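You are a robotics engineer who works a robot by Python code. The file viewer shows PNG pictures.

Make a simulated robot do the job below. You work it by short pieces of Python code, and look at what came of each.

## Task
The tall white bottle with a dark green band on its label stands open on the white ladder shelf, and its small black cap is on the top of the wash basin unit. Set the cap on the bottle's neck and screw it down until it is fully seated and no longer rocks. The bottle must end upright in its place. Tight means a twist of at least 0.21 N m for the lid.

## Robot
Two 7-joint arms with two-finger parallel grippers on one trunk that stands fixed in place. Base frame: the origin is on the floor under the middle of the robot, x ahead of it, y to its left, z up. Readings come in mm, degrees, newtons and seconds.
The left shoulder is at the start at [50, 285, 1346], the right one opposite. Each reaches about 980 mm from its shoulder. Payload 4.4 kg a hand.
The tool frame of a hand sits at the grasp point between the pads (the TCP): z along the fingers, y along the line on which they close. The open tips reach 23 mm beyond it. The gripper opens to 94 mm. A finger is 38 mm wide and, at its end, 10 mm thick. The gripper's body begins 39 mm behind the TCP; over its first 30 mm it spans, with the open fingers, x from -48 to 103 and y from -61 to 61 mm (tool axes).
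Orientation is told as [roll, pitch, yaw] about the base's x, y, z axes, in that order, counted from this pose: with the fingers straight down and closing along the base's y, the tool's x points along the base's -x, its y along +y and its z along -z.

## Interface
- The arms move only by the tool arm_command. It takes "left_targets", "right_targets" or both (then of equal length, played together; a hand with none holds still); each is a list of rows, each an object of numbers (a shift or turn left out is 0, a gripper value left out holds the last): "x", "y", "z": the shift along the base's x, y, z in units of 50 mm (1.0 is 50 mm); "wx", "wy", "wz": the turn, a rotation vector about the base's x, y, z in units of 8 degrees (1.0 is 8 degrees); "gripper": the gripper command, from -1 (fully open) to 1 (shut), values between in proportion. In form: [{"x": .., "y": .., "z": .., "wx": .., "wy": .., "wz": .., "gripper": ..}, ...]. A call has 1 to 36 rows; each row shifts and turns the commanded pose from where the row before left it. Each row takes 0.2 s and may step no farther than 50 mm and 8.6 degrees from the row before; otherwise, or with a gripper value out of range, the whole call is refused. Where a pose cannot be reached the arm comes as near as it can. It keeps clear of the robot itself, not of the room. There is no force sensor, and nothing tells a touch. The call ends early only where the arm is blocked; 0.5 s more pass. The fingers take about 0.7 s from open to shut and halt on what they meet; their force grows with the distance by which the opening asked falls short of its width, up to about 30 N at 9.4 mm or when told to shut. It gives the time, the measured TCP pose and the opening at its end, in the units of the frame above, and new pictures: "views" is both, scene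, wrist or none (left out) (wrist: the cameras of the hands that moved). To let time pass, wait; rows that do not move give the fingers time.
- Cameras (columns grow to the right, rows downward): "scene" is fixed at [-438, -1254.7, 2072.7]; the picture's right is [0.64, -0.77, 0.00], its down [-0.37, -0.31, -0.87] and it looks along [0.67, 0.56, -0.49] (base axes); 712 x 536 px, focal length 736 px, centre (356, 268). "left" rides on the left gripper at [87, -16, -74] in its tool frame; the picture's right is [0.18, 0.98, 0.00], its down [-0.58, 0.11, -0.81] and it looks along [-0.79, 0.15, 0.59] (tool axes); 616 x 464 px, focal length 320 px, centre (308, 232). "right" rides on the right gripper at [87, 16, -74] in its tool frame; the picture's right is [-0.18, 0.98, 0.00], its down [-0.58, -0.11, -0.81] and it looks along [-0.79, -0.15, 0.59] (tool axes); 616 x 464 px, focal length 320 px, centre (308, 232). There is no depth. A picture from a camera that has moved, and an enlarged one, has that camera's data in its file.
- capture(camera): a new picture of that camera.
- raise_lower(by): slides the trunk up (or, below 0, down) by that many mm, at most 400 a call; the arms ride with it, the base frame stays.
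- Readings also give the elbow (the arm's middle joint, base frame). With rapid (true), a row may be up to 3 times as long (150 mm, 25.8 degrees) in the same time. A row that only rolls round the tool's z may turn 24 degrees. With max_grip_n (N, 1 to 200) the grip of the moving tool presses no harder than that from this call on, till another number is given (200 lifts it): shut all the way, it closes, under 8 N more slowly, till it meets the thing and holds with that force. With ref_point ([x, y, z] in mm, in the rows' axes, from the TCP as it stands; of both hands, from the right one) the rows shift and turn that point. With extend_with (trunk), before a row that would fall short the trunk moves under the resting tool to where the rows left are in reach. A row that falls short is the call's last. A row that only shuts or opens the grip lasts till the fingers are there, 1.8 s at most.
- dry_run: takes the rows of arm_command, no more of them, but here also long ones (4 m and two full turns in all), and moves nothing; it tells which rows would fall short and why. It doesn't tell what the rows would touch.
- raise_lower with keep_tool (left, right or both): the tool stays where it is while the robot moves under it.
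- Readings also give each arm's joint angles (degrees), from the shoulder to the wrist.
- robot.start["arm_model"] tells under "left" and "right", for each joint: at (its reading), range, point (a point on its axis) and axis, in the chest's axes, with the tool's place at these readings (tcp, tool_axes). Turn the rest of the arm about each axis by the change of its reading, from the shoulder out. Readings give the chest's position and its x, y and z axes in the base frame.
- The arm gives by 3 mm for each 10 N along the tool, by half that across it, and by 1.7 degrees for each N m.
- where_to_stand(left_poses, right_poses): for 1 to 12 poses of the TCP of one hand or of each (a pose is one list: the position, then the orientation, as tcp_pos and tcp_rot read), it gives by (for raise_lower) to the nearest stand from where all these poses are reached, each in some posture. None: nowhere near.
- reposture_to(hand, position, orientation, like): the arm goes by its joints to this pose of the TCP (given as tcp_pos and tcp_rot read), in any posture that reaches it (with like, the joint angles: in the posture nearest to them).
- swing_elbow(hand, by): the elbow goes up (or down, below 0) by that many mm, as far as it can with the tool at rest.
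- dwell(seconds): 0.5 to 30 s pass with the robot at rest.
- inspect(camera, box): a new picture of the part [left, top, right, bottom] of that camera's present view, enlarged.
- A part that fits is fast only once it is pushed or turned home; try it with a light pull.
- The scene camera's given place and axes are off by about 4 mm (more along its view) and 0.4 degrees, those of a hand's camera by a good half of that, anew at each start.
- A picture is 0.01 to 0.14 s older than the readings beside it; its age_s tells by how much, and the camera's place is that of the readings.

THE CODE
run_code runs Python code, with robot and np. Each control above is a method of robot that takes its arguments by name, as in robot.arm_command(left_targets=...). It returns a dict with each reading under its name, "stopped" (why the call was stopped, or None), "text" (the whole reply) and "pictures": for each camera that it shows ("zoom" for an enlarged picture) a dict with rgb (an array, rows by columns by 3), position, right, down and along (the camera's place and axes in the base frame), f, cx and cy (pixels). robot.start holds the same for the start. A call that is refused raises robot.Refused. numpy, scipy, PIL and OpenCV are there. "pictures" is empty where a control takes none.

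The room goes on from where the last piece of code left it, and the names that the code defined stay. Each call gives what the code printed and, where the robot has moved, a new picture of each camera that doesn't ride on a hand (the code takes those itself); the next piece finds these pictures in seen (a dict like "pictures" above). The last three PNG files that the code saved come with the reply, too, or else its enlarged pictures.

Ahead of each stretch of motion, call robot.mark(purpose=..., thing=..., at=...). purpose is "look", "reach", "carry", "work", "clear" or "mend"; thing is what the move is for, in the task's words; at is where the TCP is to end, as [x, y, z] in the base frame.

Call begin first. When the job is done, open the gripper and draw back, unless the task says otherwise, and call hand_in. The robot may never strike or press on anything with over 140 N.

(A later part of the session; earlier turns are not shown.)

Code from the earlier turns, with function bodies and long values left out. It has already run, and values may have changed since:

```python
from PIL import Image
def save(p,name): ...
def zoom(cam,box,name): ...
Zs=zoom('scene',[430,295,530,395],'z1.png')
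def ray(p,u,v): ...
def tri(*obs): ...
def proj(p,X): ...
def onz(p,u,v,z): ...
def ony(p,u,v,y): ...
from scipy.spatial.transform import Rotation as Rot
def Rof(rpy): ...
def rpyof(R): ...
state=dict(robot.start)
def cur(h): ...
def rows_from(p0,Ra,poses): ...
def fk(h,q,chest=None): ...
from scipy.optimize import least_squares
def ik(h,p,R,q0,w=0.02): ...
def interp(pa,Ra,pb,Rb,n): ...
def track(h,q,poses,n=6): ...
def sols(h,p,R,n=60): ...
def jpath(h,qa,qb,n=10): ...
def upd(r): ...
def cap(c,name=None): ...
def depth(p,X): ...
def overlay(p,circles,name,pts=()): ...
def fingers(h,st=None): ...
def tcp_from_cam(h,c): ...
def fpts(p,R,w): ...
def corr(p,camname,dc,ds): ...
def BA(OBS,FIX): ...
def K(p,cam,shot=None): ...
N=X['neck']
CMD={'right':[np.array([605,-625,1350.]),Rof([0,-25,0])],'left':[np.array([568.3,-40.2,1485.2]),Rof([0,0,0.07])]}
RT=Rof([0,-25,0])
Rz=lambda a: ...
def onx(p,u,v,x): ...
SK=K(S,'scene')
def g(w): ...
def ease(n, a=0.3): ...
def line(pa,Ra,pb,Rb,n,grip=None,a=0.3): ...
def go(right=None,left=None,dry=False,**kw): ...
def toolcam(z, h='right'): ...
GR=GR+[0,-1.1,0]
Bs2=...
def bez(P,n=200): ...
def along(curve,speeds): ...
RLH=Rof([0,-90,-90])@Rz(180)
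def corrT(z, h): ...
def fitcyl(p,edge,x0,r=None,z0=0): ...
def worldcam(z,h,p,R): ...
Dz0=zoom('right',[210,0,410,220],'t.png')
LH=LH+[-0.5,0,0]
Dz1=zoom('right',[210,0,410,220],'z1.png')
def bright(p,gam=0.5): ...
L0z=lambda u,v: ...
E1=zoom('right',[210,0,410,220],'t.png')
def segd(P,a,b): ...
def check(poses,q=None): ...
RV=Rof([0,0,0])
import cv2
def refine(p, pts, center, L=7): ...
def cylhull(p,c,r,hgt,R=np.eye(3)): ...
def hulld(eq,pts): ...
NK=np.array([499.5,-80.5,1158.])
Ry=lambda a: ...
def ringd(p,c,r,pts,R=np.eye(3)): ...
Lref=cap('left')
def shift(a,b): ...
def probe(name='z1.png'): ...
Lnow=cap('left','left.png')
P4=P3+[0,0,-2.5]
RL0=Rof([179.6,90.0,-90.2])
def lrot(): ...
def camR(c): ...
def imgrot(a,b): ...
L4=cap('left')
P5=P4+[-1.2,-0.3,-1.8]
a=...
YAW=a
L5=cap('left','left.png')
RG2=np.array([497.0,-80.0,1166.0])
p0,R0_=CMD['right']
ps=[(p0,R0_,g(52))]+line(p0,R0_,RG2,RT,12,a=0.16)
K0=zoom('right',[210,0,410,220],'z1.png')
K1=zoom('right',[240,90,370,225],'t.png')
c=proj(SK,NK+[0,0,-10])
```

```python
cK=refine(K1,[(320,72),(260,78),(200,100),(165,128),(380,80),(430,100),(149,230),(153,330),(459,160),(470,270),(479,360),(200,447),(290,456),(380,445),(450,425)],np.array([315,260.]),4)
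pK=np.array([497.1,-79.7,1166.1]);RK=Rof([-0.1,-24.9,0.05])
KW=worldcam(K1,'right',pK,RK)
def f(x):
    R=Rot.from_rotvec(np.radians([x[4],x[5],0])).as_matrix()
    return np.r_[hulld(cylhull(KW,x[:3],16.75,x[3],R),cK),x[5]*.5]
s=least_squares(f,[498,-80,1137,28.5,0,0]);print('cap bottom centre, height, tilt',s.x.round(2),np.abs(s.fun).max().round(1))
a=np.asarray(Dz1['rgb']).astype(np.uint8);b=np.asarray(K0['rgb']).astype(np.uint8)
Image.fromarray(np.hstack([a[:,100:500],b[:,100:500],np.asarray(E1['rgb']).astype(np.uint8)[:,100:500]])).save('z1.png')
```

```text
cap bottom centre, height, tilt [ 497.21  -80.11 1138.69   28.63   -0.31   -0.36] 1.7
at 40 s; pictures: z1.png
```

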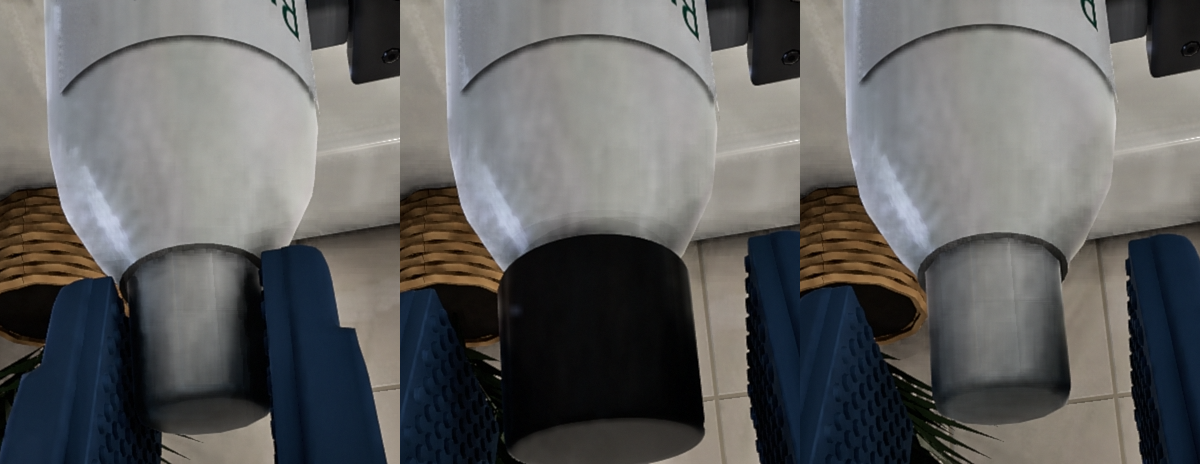

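```python
RG2=RG2+[0,-0.4,0]
r=go(right=[(RG2,RT,g(44)),(RG2,RT,1.0)],max_grip_n=28)
if 31<state['right_grip_width']<35:
    robot.mark(purpose='clear',thing='tall white bottle with a dark green band',at=(LH+[0,70,0]).tolist())
    r=go(left=[(LH,RLH,g(72))])
    K2=zoom('right',[210,0,410,220],'t.png')
    Image.fromarray(np.hstack([np.asarray(p['rgb']).astype(np.uint8)[:,100:500] for p in (Dz0,K0,K2)])).save('z1.png')
    cap('left','left.png')
```

```text
stopped: None t 41.3
left [498.5, -80.5, 1035.8] [49.2, 90.0, 139.3] 49.0 [38.5, 22.8, -68.9, 94.3, -46.0, 27.5, -90.4] [302.1, 431.8, 1050.8]
right [497.7, -79.7, 1166.2] [0.2, -24.9, 0.0] 33.1 [86.5, 30.4, -93.1, 121.9, 59.9, -88.4, 92.7] [422.3, -479.1, 1333.7]
chest [1.7, 0.4, 1357.0]
["right joints allow a turn about the tool's z of: [100.0, -280.0]"]
stopped: None t 42.1
left [498.7, -80.5, 1037.6] [49.5, 90.0, 139.3] 71.8 [38.6, 22.8, -68.9, 94.5, -46.0, 27.4, -90.2] [303.6, 428.7, 1052.3]
right [498.0, -79.6, 1165.9] [0.1, -25.1, 0.0] 33.1 [86.4, 30.4, -93.2, 121.9, 59.8, -88.3, 92.7] [422.3, -479.1, 1333.7]
chest [1.7, 0.3, 1357.0]
["left joints allow a turn about the tool's z of: [100.0, -350.0]"]
at 42 s; pictures: scene, t.png, z1.png, left.png
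```

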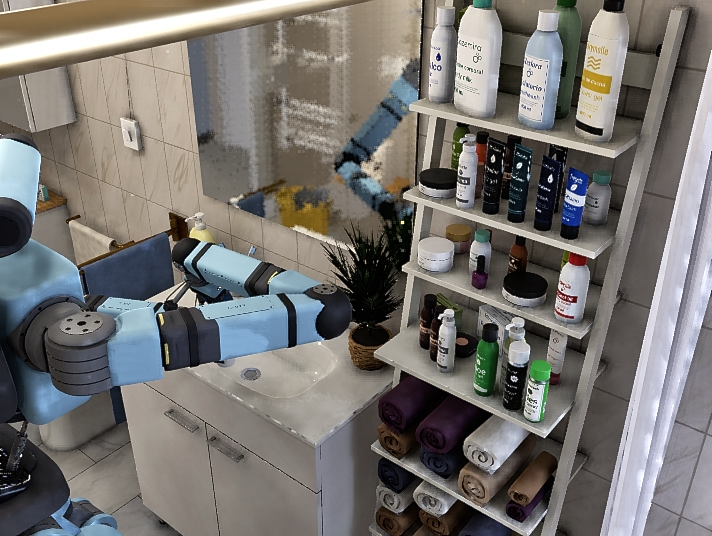

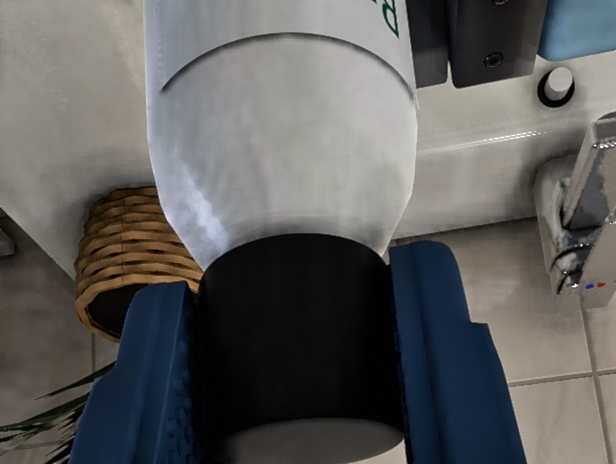

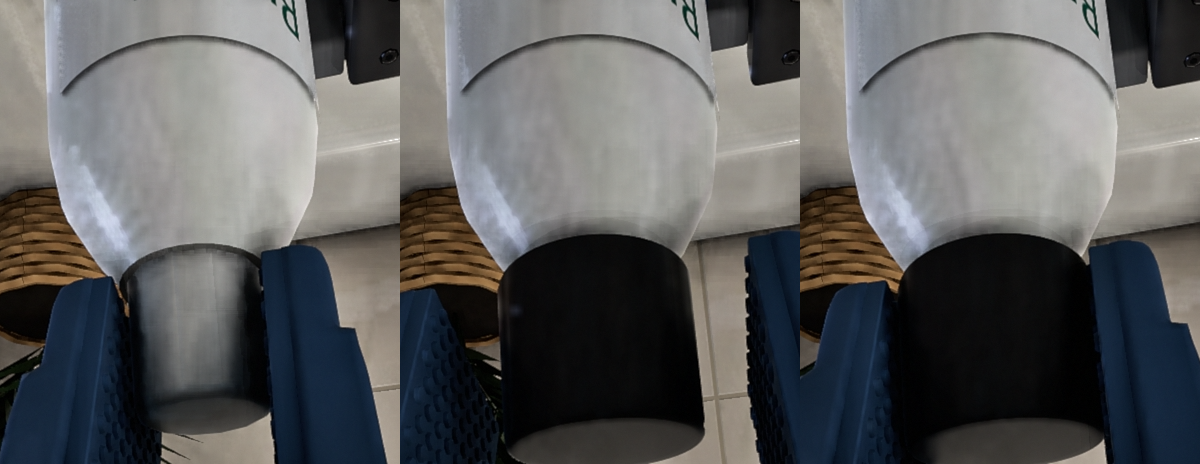

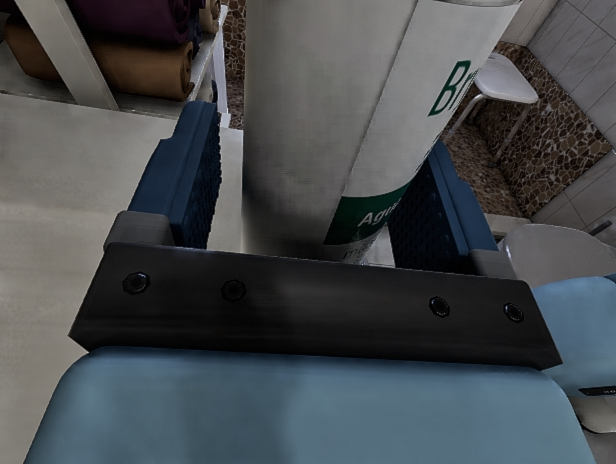

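```python
p1=np.array([630,GR[1],GR[2]+13])
curve=bez([RG2,[500,-500,1275],p1+[-110,0,0],p1])
sp=[6,15,24,32,38,41,42,42,42,42,42,42,41,39,36,32,28,23,17,11,5]
pts=along(curve,sp)
right=[(p,RT,None) for p in pts]
left=line(*CMD['left'],LH+[0,70,0],RLH,6,grip=-1)
print(pts[-7:].round());go(right,left,dry=True)
robot.mark(purpose='carry',thing='tall white bottle with a dark green band',at=GR.tolist())
r=go(right,left)
M0=cap('right','right.png')
Ms=zoom('scene',[385,275,565,410],'z1.png')
```

```text
[[ 543. -572. 1272.]
 [ 559. -598. 1276.]
 [ 578. -617. 1278.]
 [ 598. -626. 1278.]
 [ 615. -630. 1278.]
 [ 625. -630. 1278.]
 [ 630. -630. 1278.]]
right_targets 21 max step 40.7 max turn 0.0
left_targets 21 max step 16.6 max turn 0.0
every row is in reach
stopped: None t 47.2
left [498.5, -10.5, 1036.2] [36.3, 89.9, 126.3] 94.1 [35.9, 30.7, -65.1, 98.7, -43.2, 31.9, -92.1] [271.8, 484.1, 1058.9]
right [631.6, -630.2, 1277.7] [0.1, -25.1, 0.0] 33.1 [91.8, 76.0, -82.4, 87.2, 85.1, -74.8, 11.5] [171.1, -688.8, 1360.2]
chest [-0.0, 0.0, 1354.3]
["left joints allow a turn about the tool's z of: [100.0, -350.0]", "right joints allow a turn about the tool's z of: [160.0, -180.0]"]
at 47 s; pictures: scene, right.png, z1.png
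```

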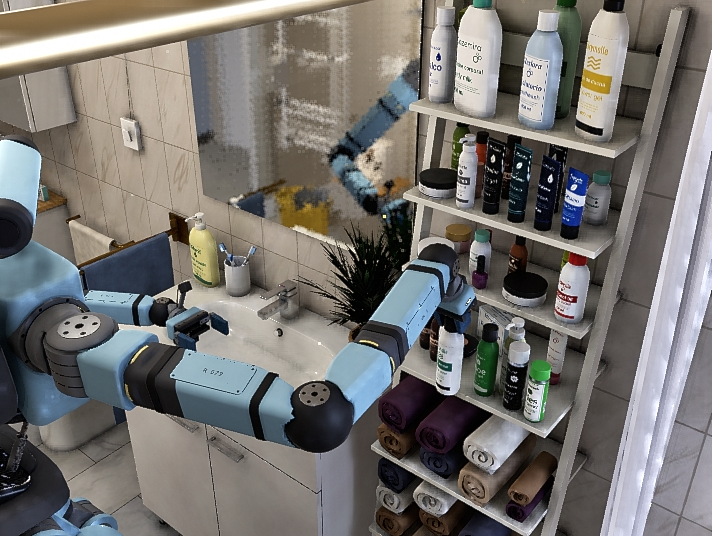

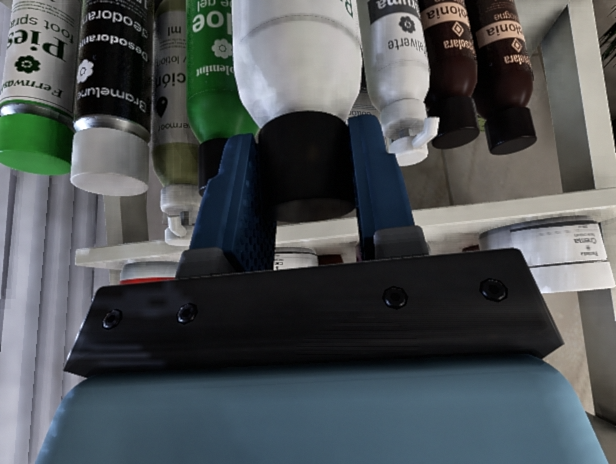

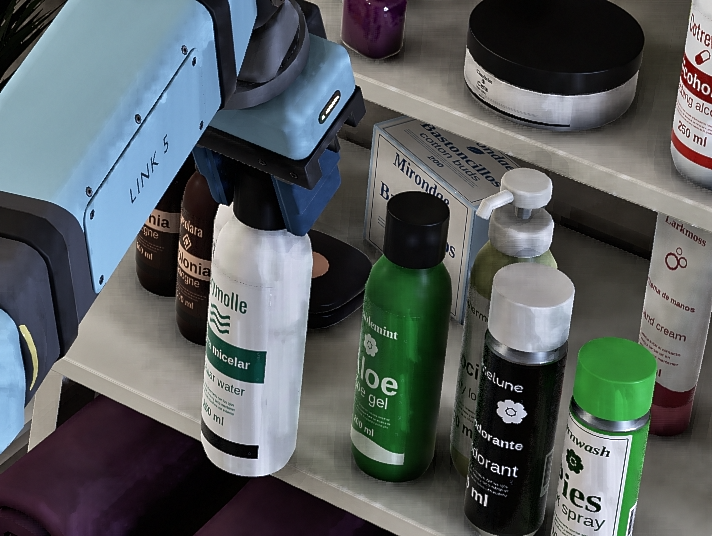

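```python
d=np.array(state['right_tcp_pos'])-np.array([704,-629.8,1266.1])
Nn=N+d
overlay(K(Ms,'scene'),[(Nn-[0,0,174],25.5),(Nn-[0,0,62],25.5),(N-[0,0,177],25.5)],'z1.png')
overlay(K(Bs2,'scene'),[(N+[-2.6,0,11.7]-[0,0,174],25.5),(N+[-2.6,0,11.7]-[0,0,62],25.5)],'z2.png')
```

```text
at 47 s; pictures: z1.png, z2.png
```

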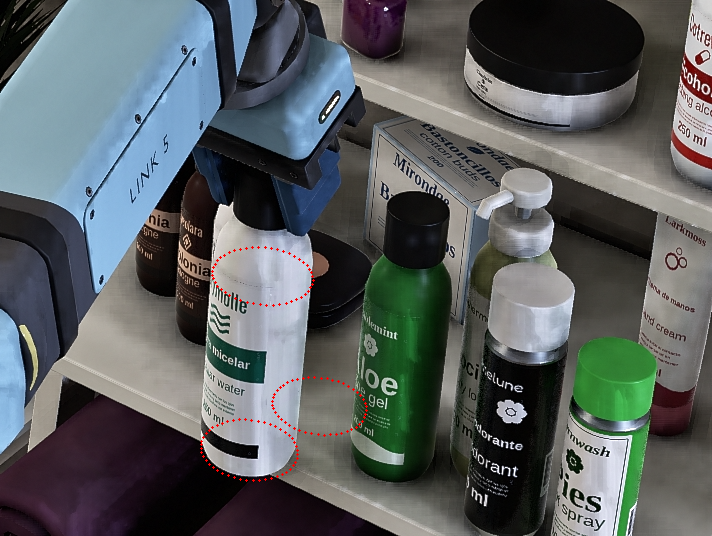

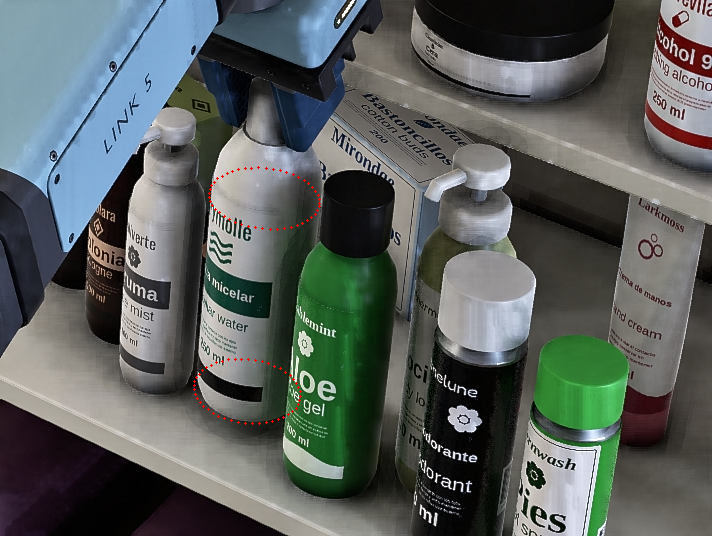

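```python
xs=[637,651,667,682,694,700.5,702.5,702.7,702.7]
zs=[1278.5,1278,1277.5,1277,1276,1274,1270.5,1267,1265.3]
ps=[(np.array([x,GR[1]+0.2,z]),RT,None) for x,z in zip(xs,zs)]
r=go(right=ps)
M1=cap('right','right.png')
Ms1=zoom('scene',[430,295,530,395],'t.png')
Image.fromarray(np.hstack([np.asarray(p['rgb']).astype(np.uint8)[:,90:480] for p in (Zs,Ms1)])).save('z1.png')
```

```text
stopped: None t 49.4
left [498.6, -10.3, 1036.5] [51.2, 89.9, 141.1] 94.1 [36.7, 31.1, -65.3, 99.6, -43.4, 31.4, -91.0] [278.8, 487.0, 1054.8]
right [702.8, -628.3, 1266.4] [0.0, -25.1, 0.0] 33.1 [90.6, 65.9, -81.1, 73.4, 84.4, -74.2, 7.5] [241.4, -661.1, 1353.1]
chest [0.3, -0.4, 1346.3]
["right joints allow a turn about the tool's z of: [160.0, -180.0]"]
at 49 s; pictures: scene, right.png, t.png, z1.png
```

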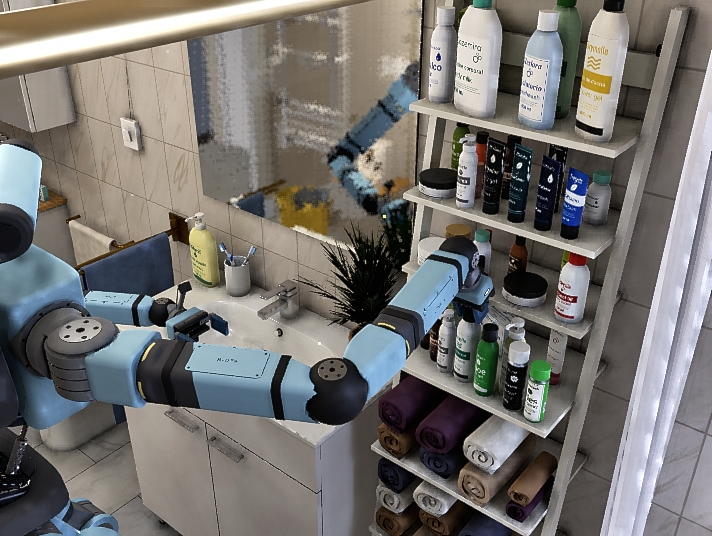

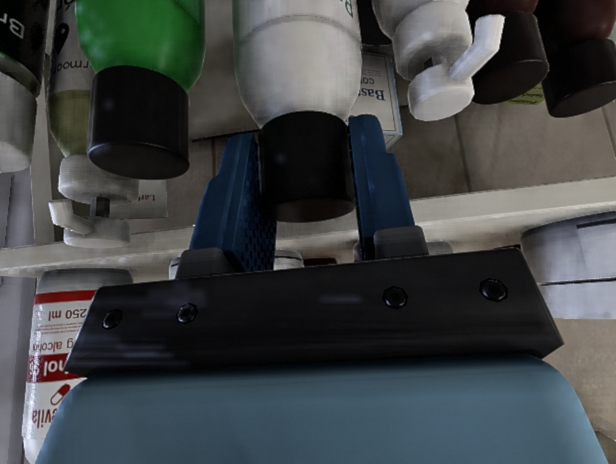

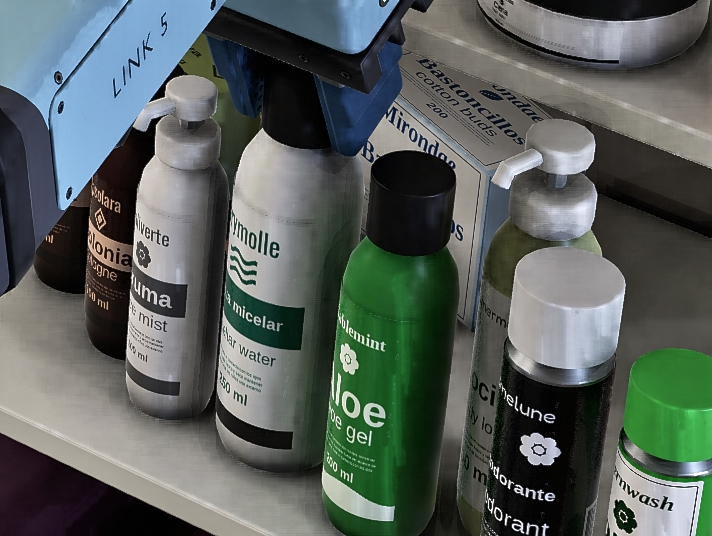

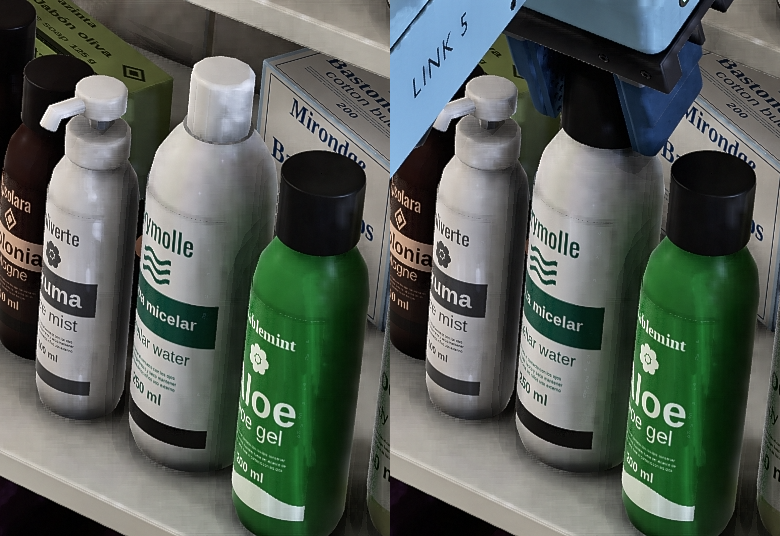

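```python
END=np.array([570,-628,1375.])
robot.mark(purpose='clear',thing='tall white bottle with a dark green band',at=END.tolist())
p0=CMD['right'][0]
ps=[(p0,RT,g(44))]+line(p0,RT,END,RT,8)
ps=[(p,R,(gr if i==0 else (-1 if i>=5 else None))) for i,(p,R,gr) in enumerate(ps)]
print([p.round().tolist() for p,_,_ in ps])
r=go(right=ps)
M2=cap('right','right.png')
Ms2=zoom('scene',[430,295,530,395],'t.png')
Image.fromarray(np.hstack([np.asarray(p['rgb']).astype(np.uint8)[:,90:480] for p in (Zs,Ms2)])).save('z1.png')
c=proj(M2,N);Mz=zoom('right',[int(c[0]-60),max(0,int(c[1]-70)),int(c[0]+60),int(c[1]+30)],'z2.png')
```

```text
[[703.0, -630.0, 1265.0], [698.0, -630.0, 1269.0], [683.0, -630.0, 1281.0], [660.0, -630.0, 1301.0], [636.0, -629.0, 1320.0], [613.0, -629.0, 1340.0], [590.0, -628.0, 1359.0], [575.0, -628.0, 1371.0], [570.0, -628.0, 1375.0]]
stopped: None t 52.0
left [498.4, -10.4, 1036.5] [59.2, 89.9, 149.3] 94.1 [36.5, 31.0, -65.3, 99.4, -43.4, 31.5, -91.3] [277.7, 484.0, 1057.2]
right [569.4, -626.6, 1376.5] [0.3, -25.0, -0.2] 93.9 [98.1, 80.1, -74.8, 93.1, 87.2, -88.5, 12.8] [140.8, -696.6, 1363.1]
chest [0.1, 1.2, 1348.0]
["right joints allow a turn about the tool's z of: [160.0, -180.0]"]
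at 52 s; pictures: scene, t.png, z1.png, z2.png
```

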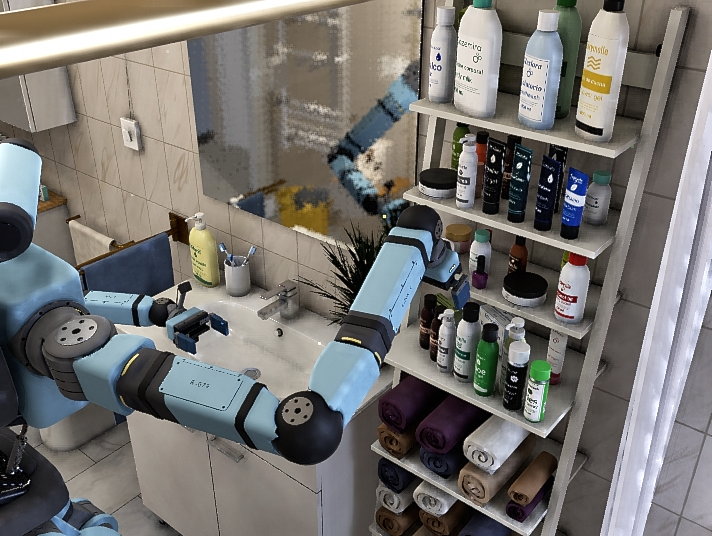

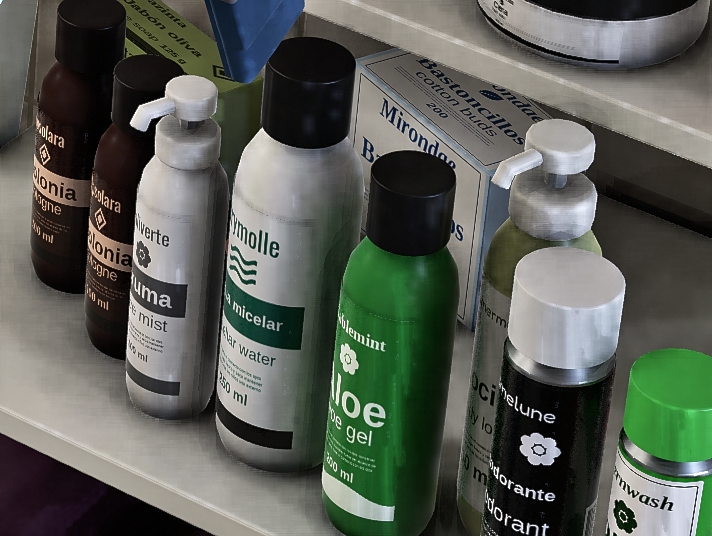

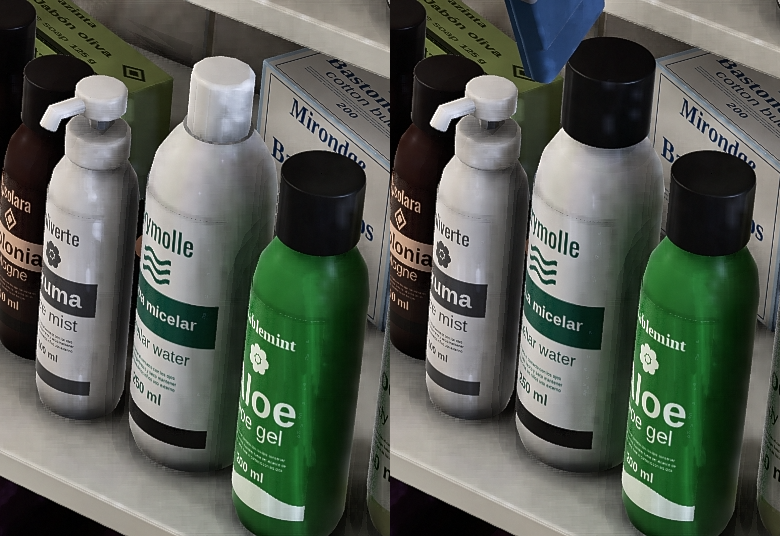

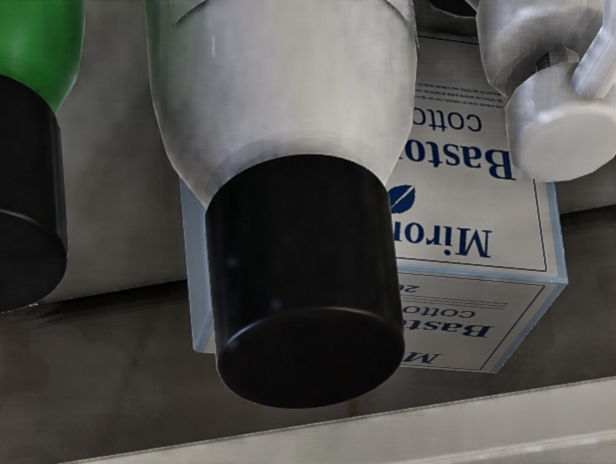

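Request:
hand_in()

```text
Handed in.
```

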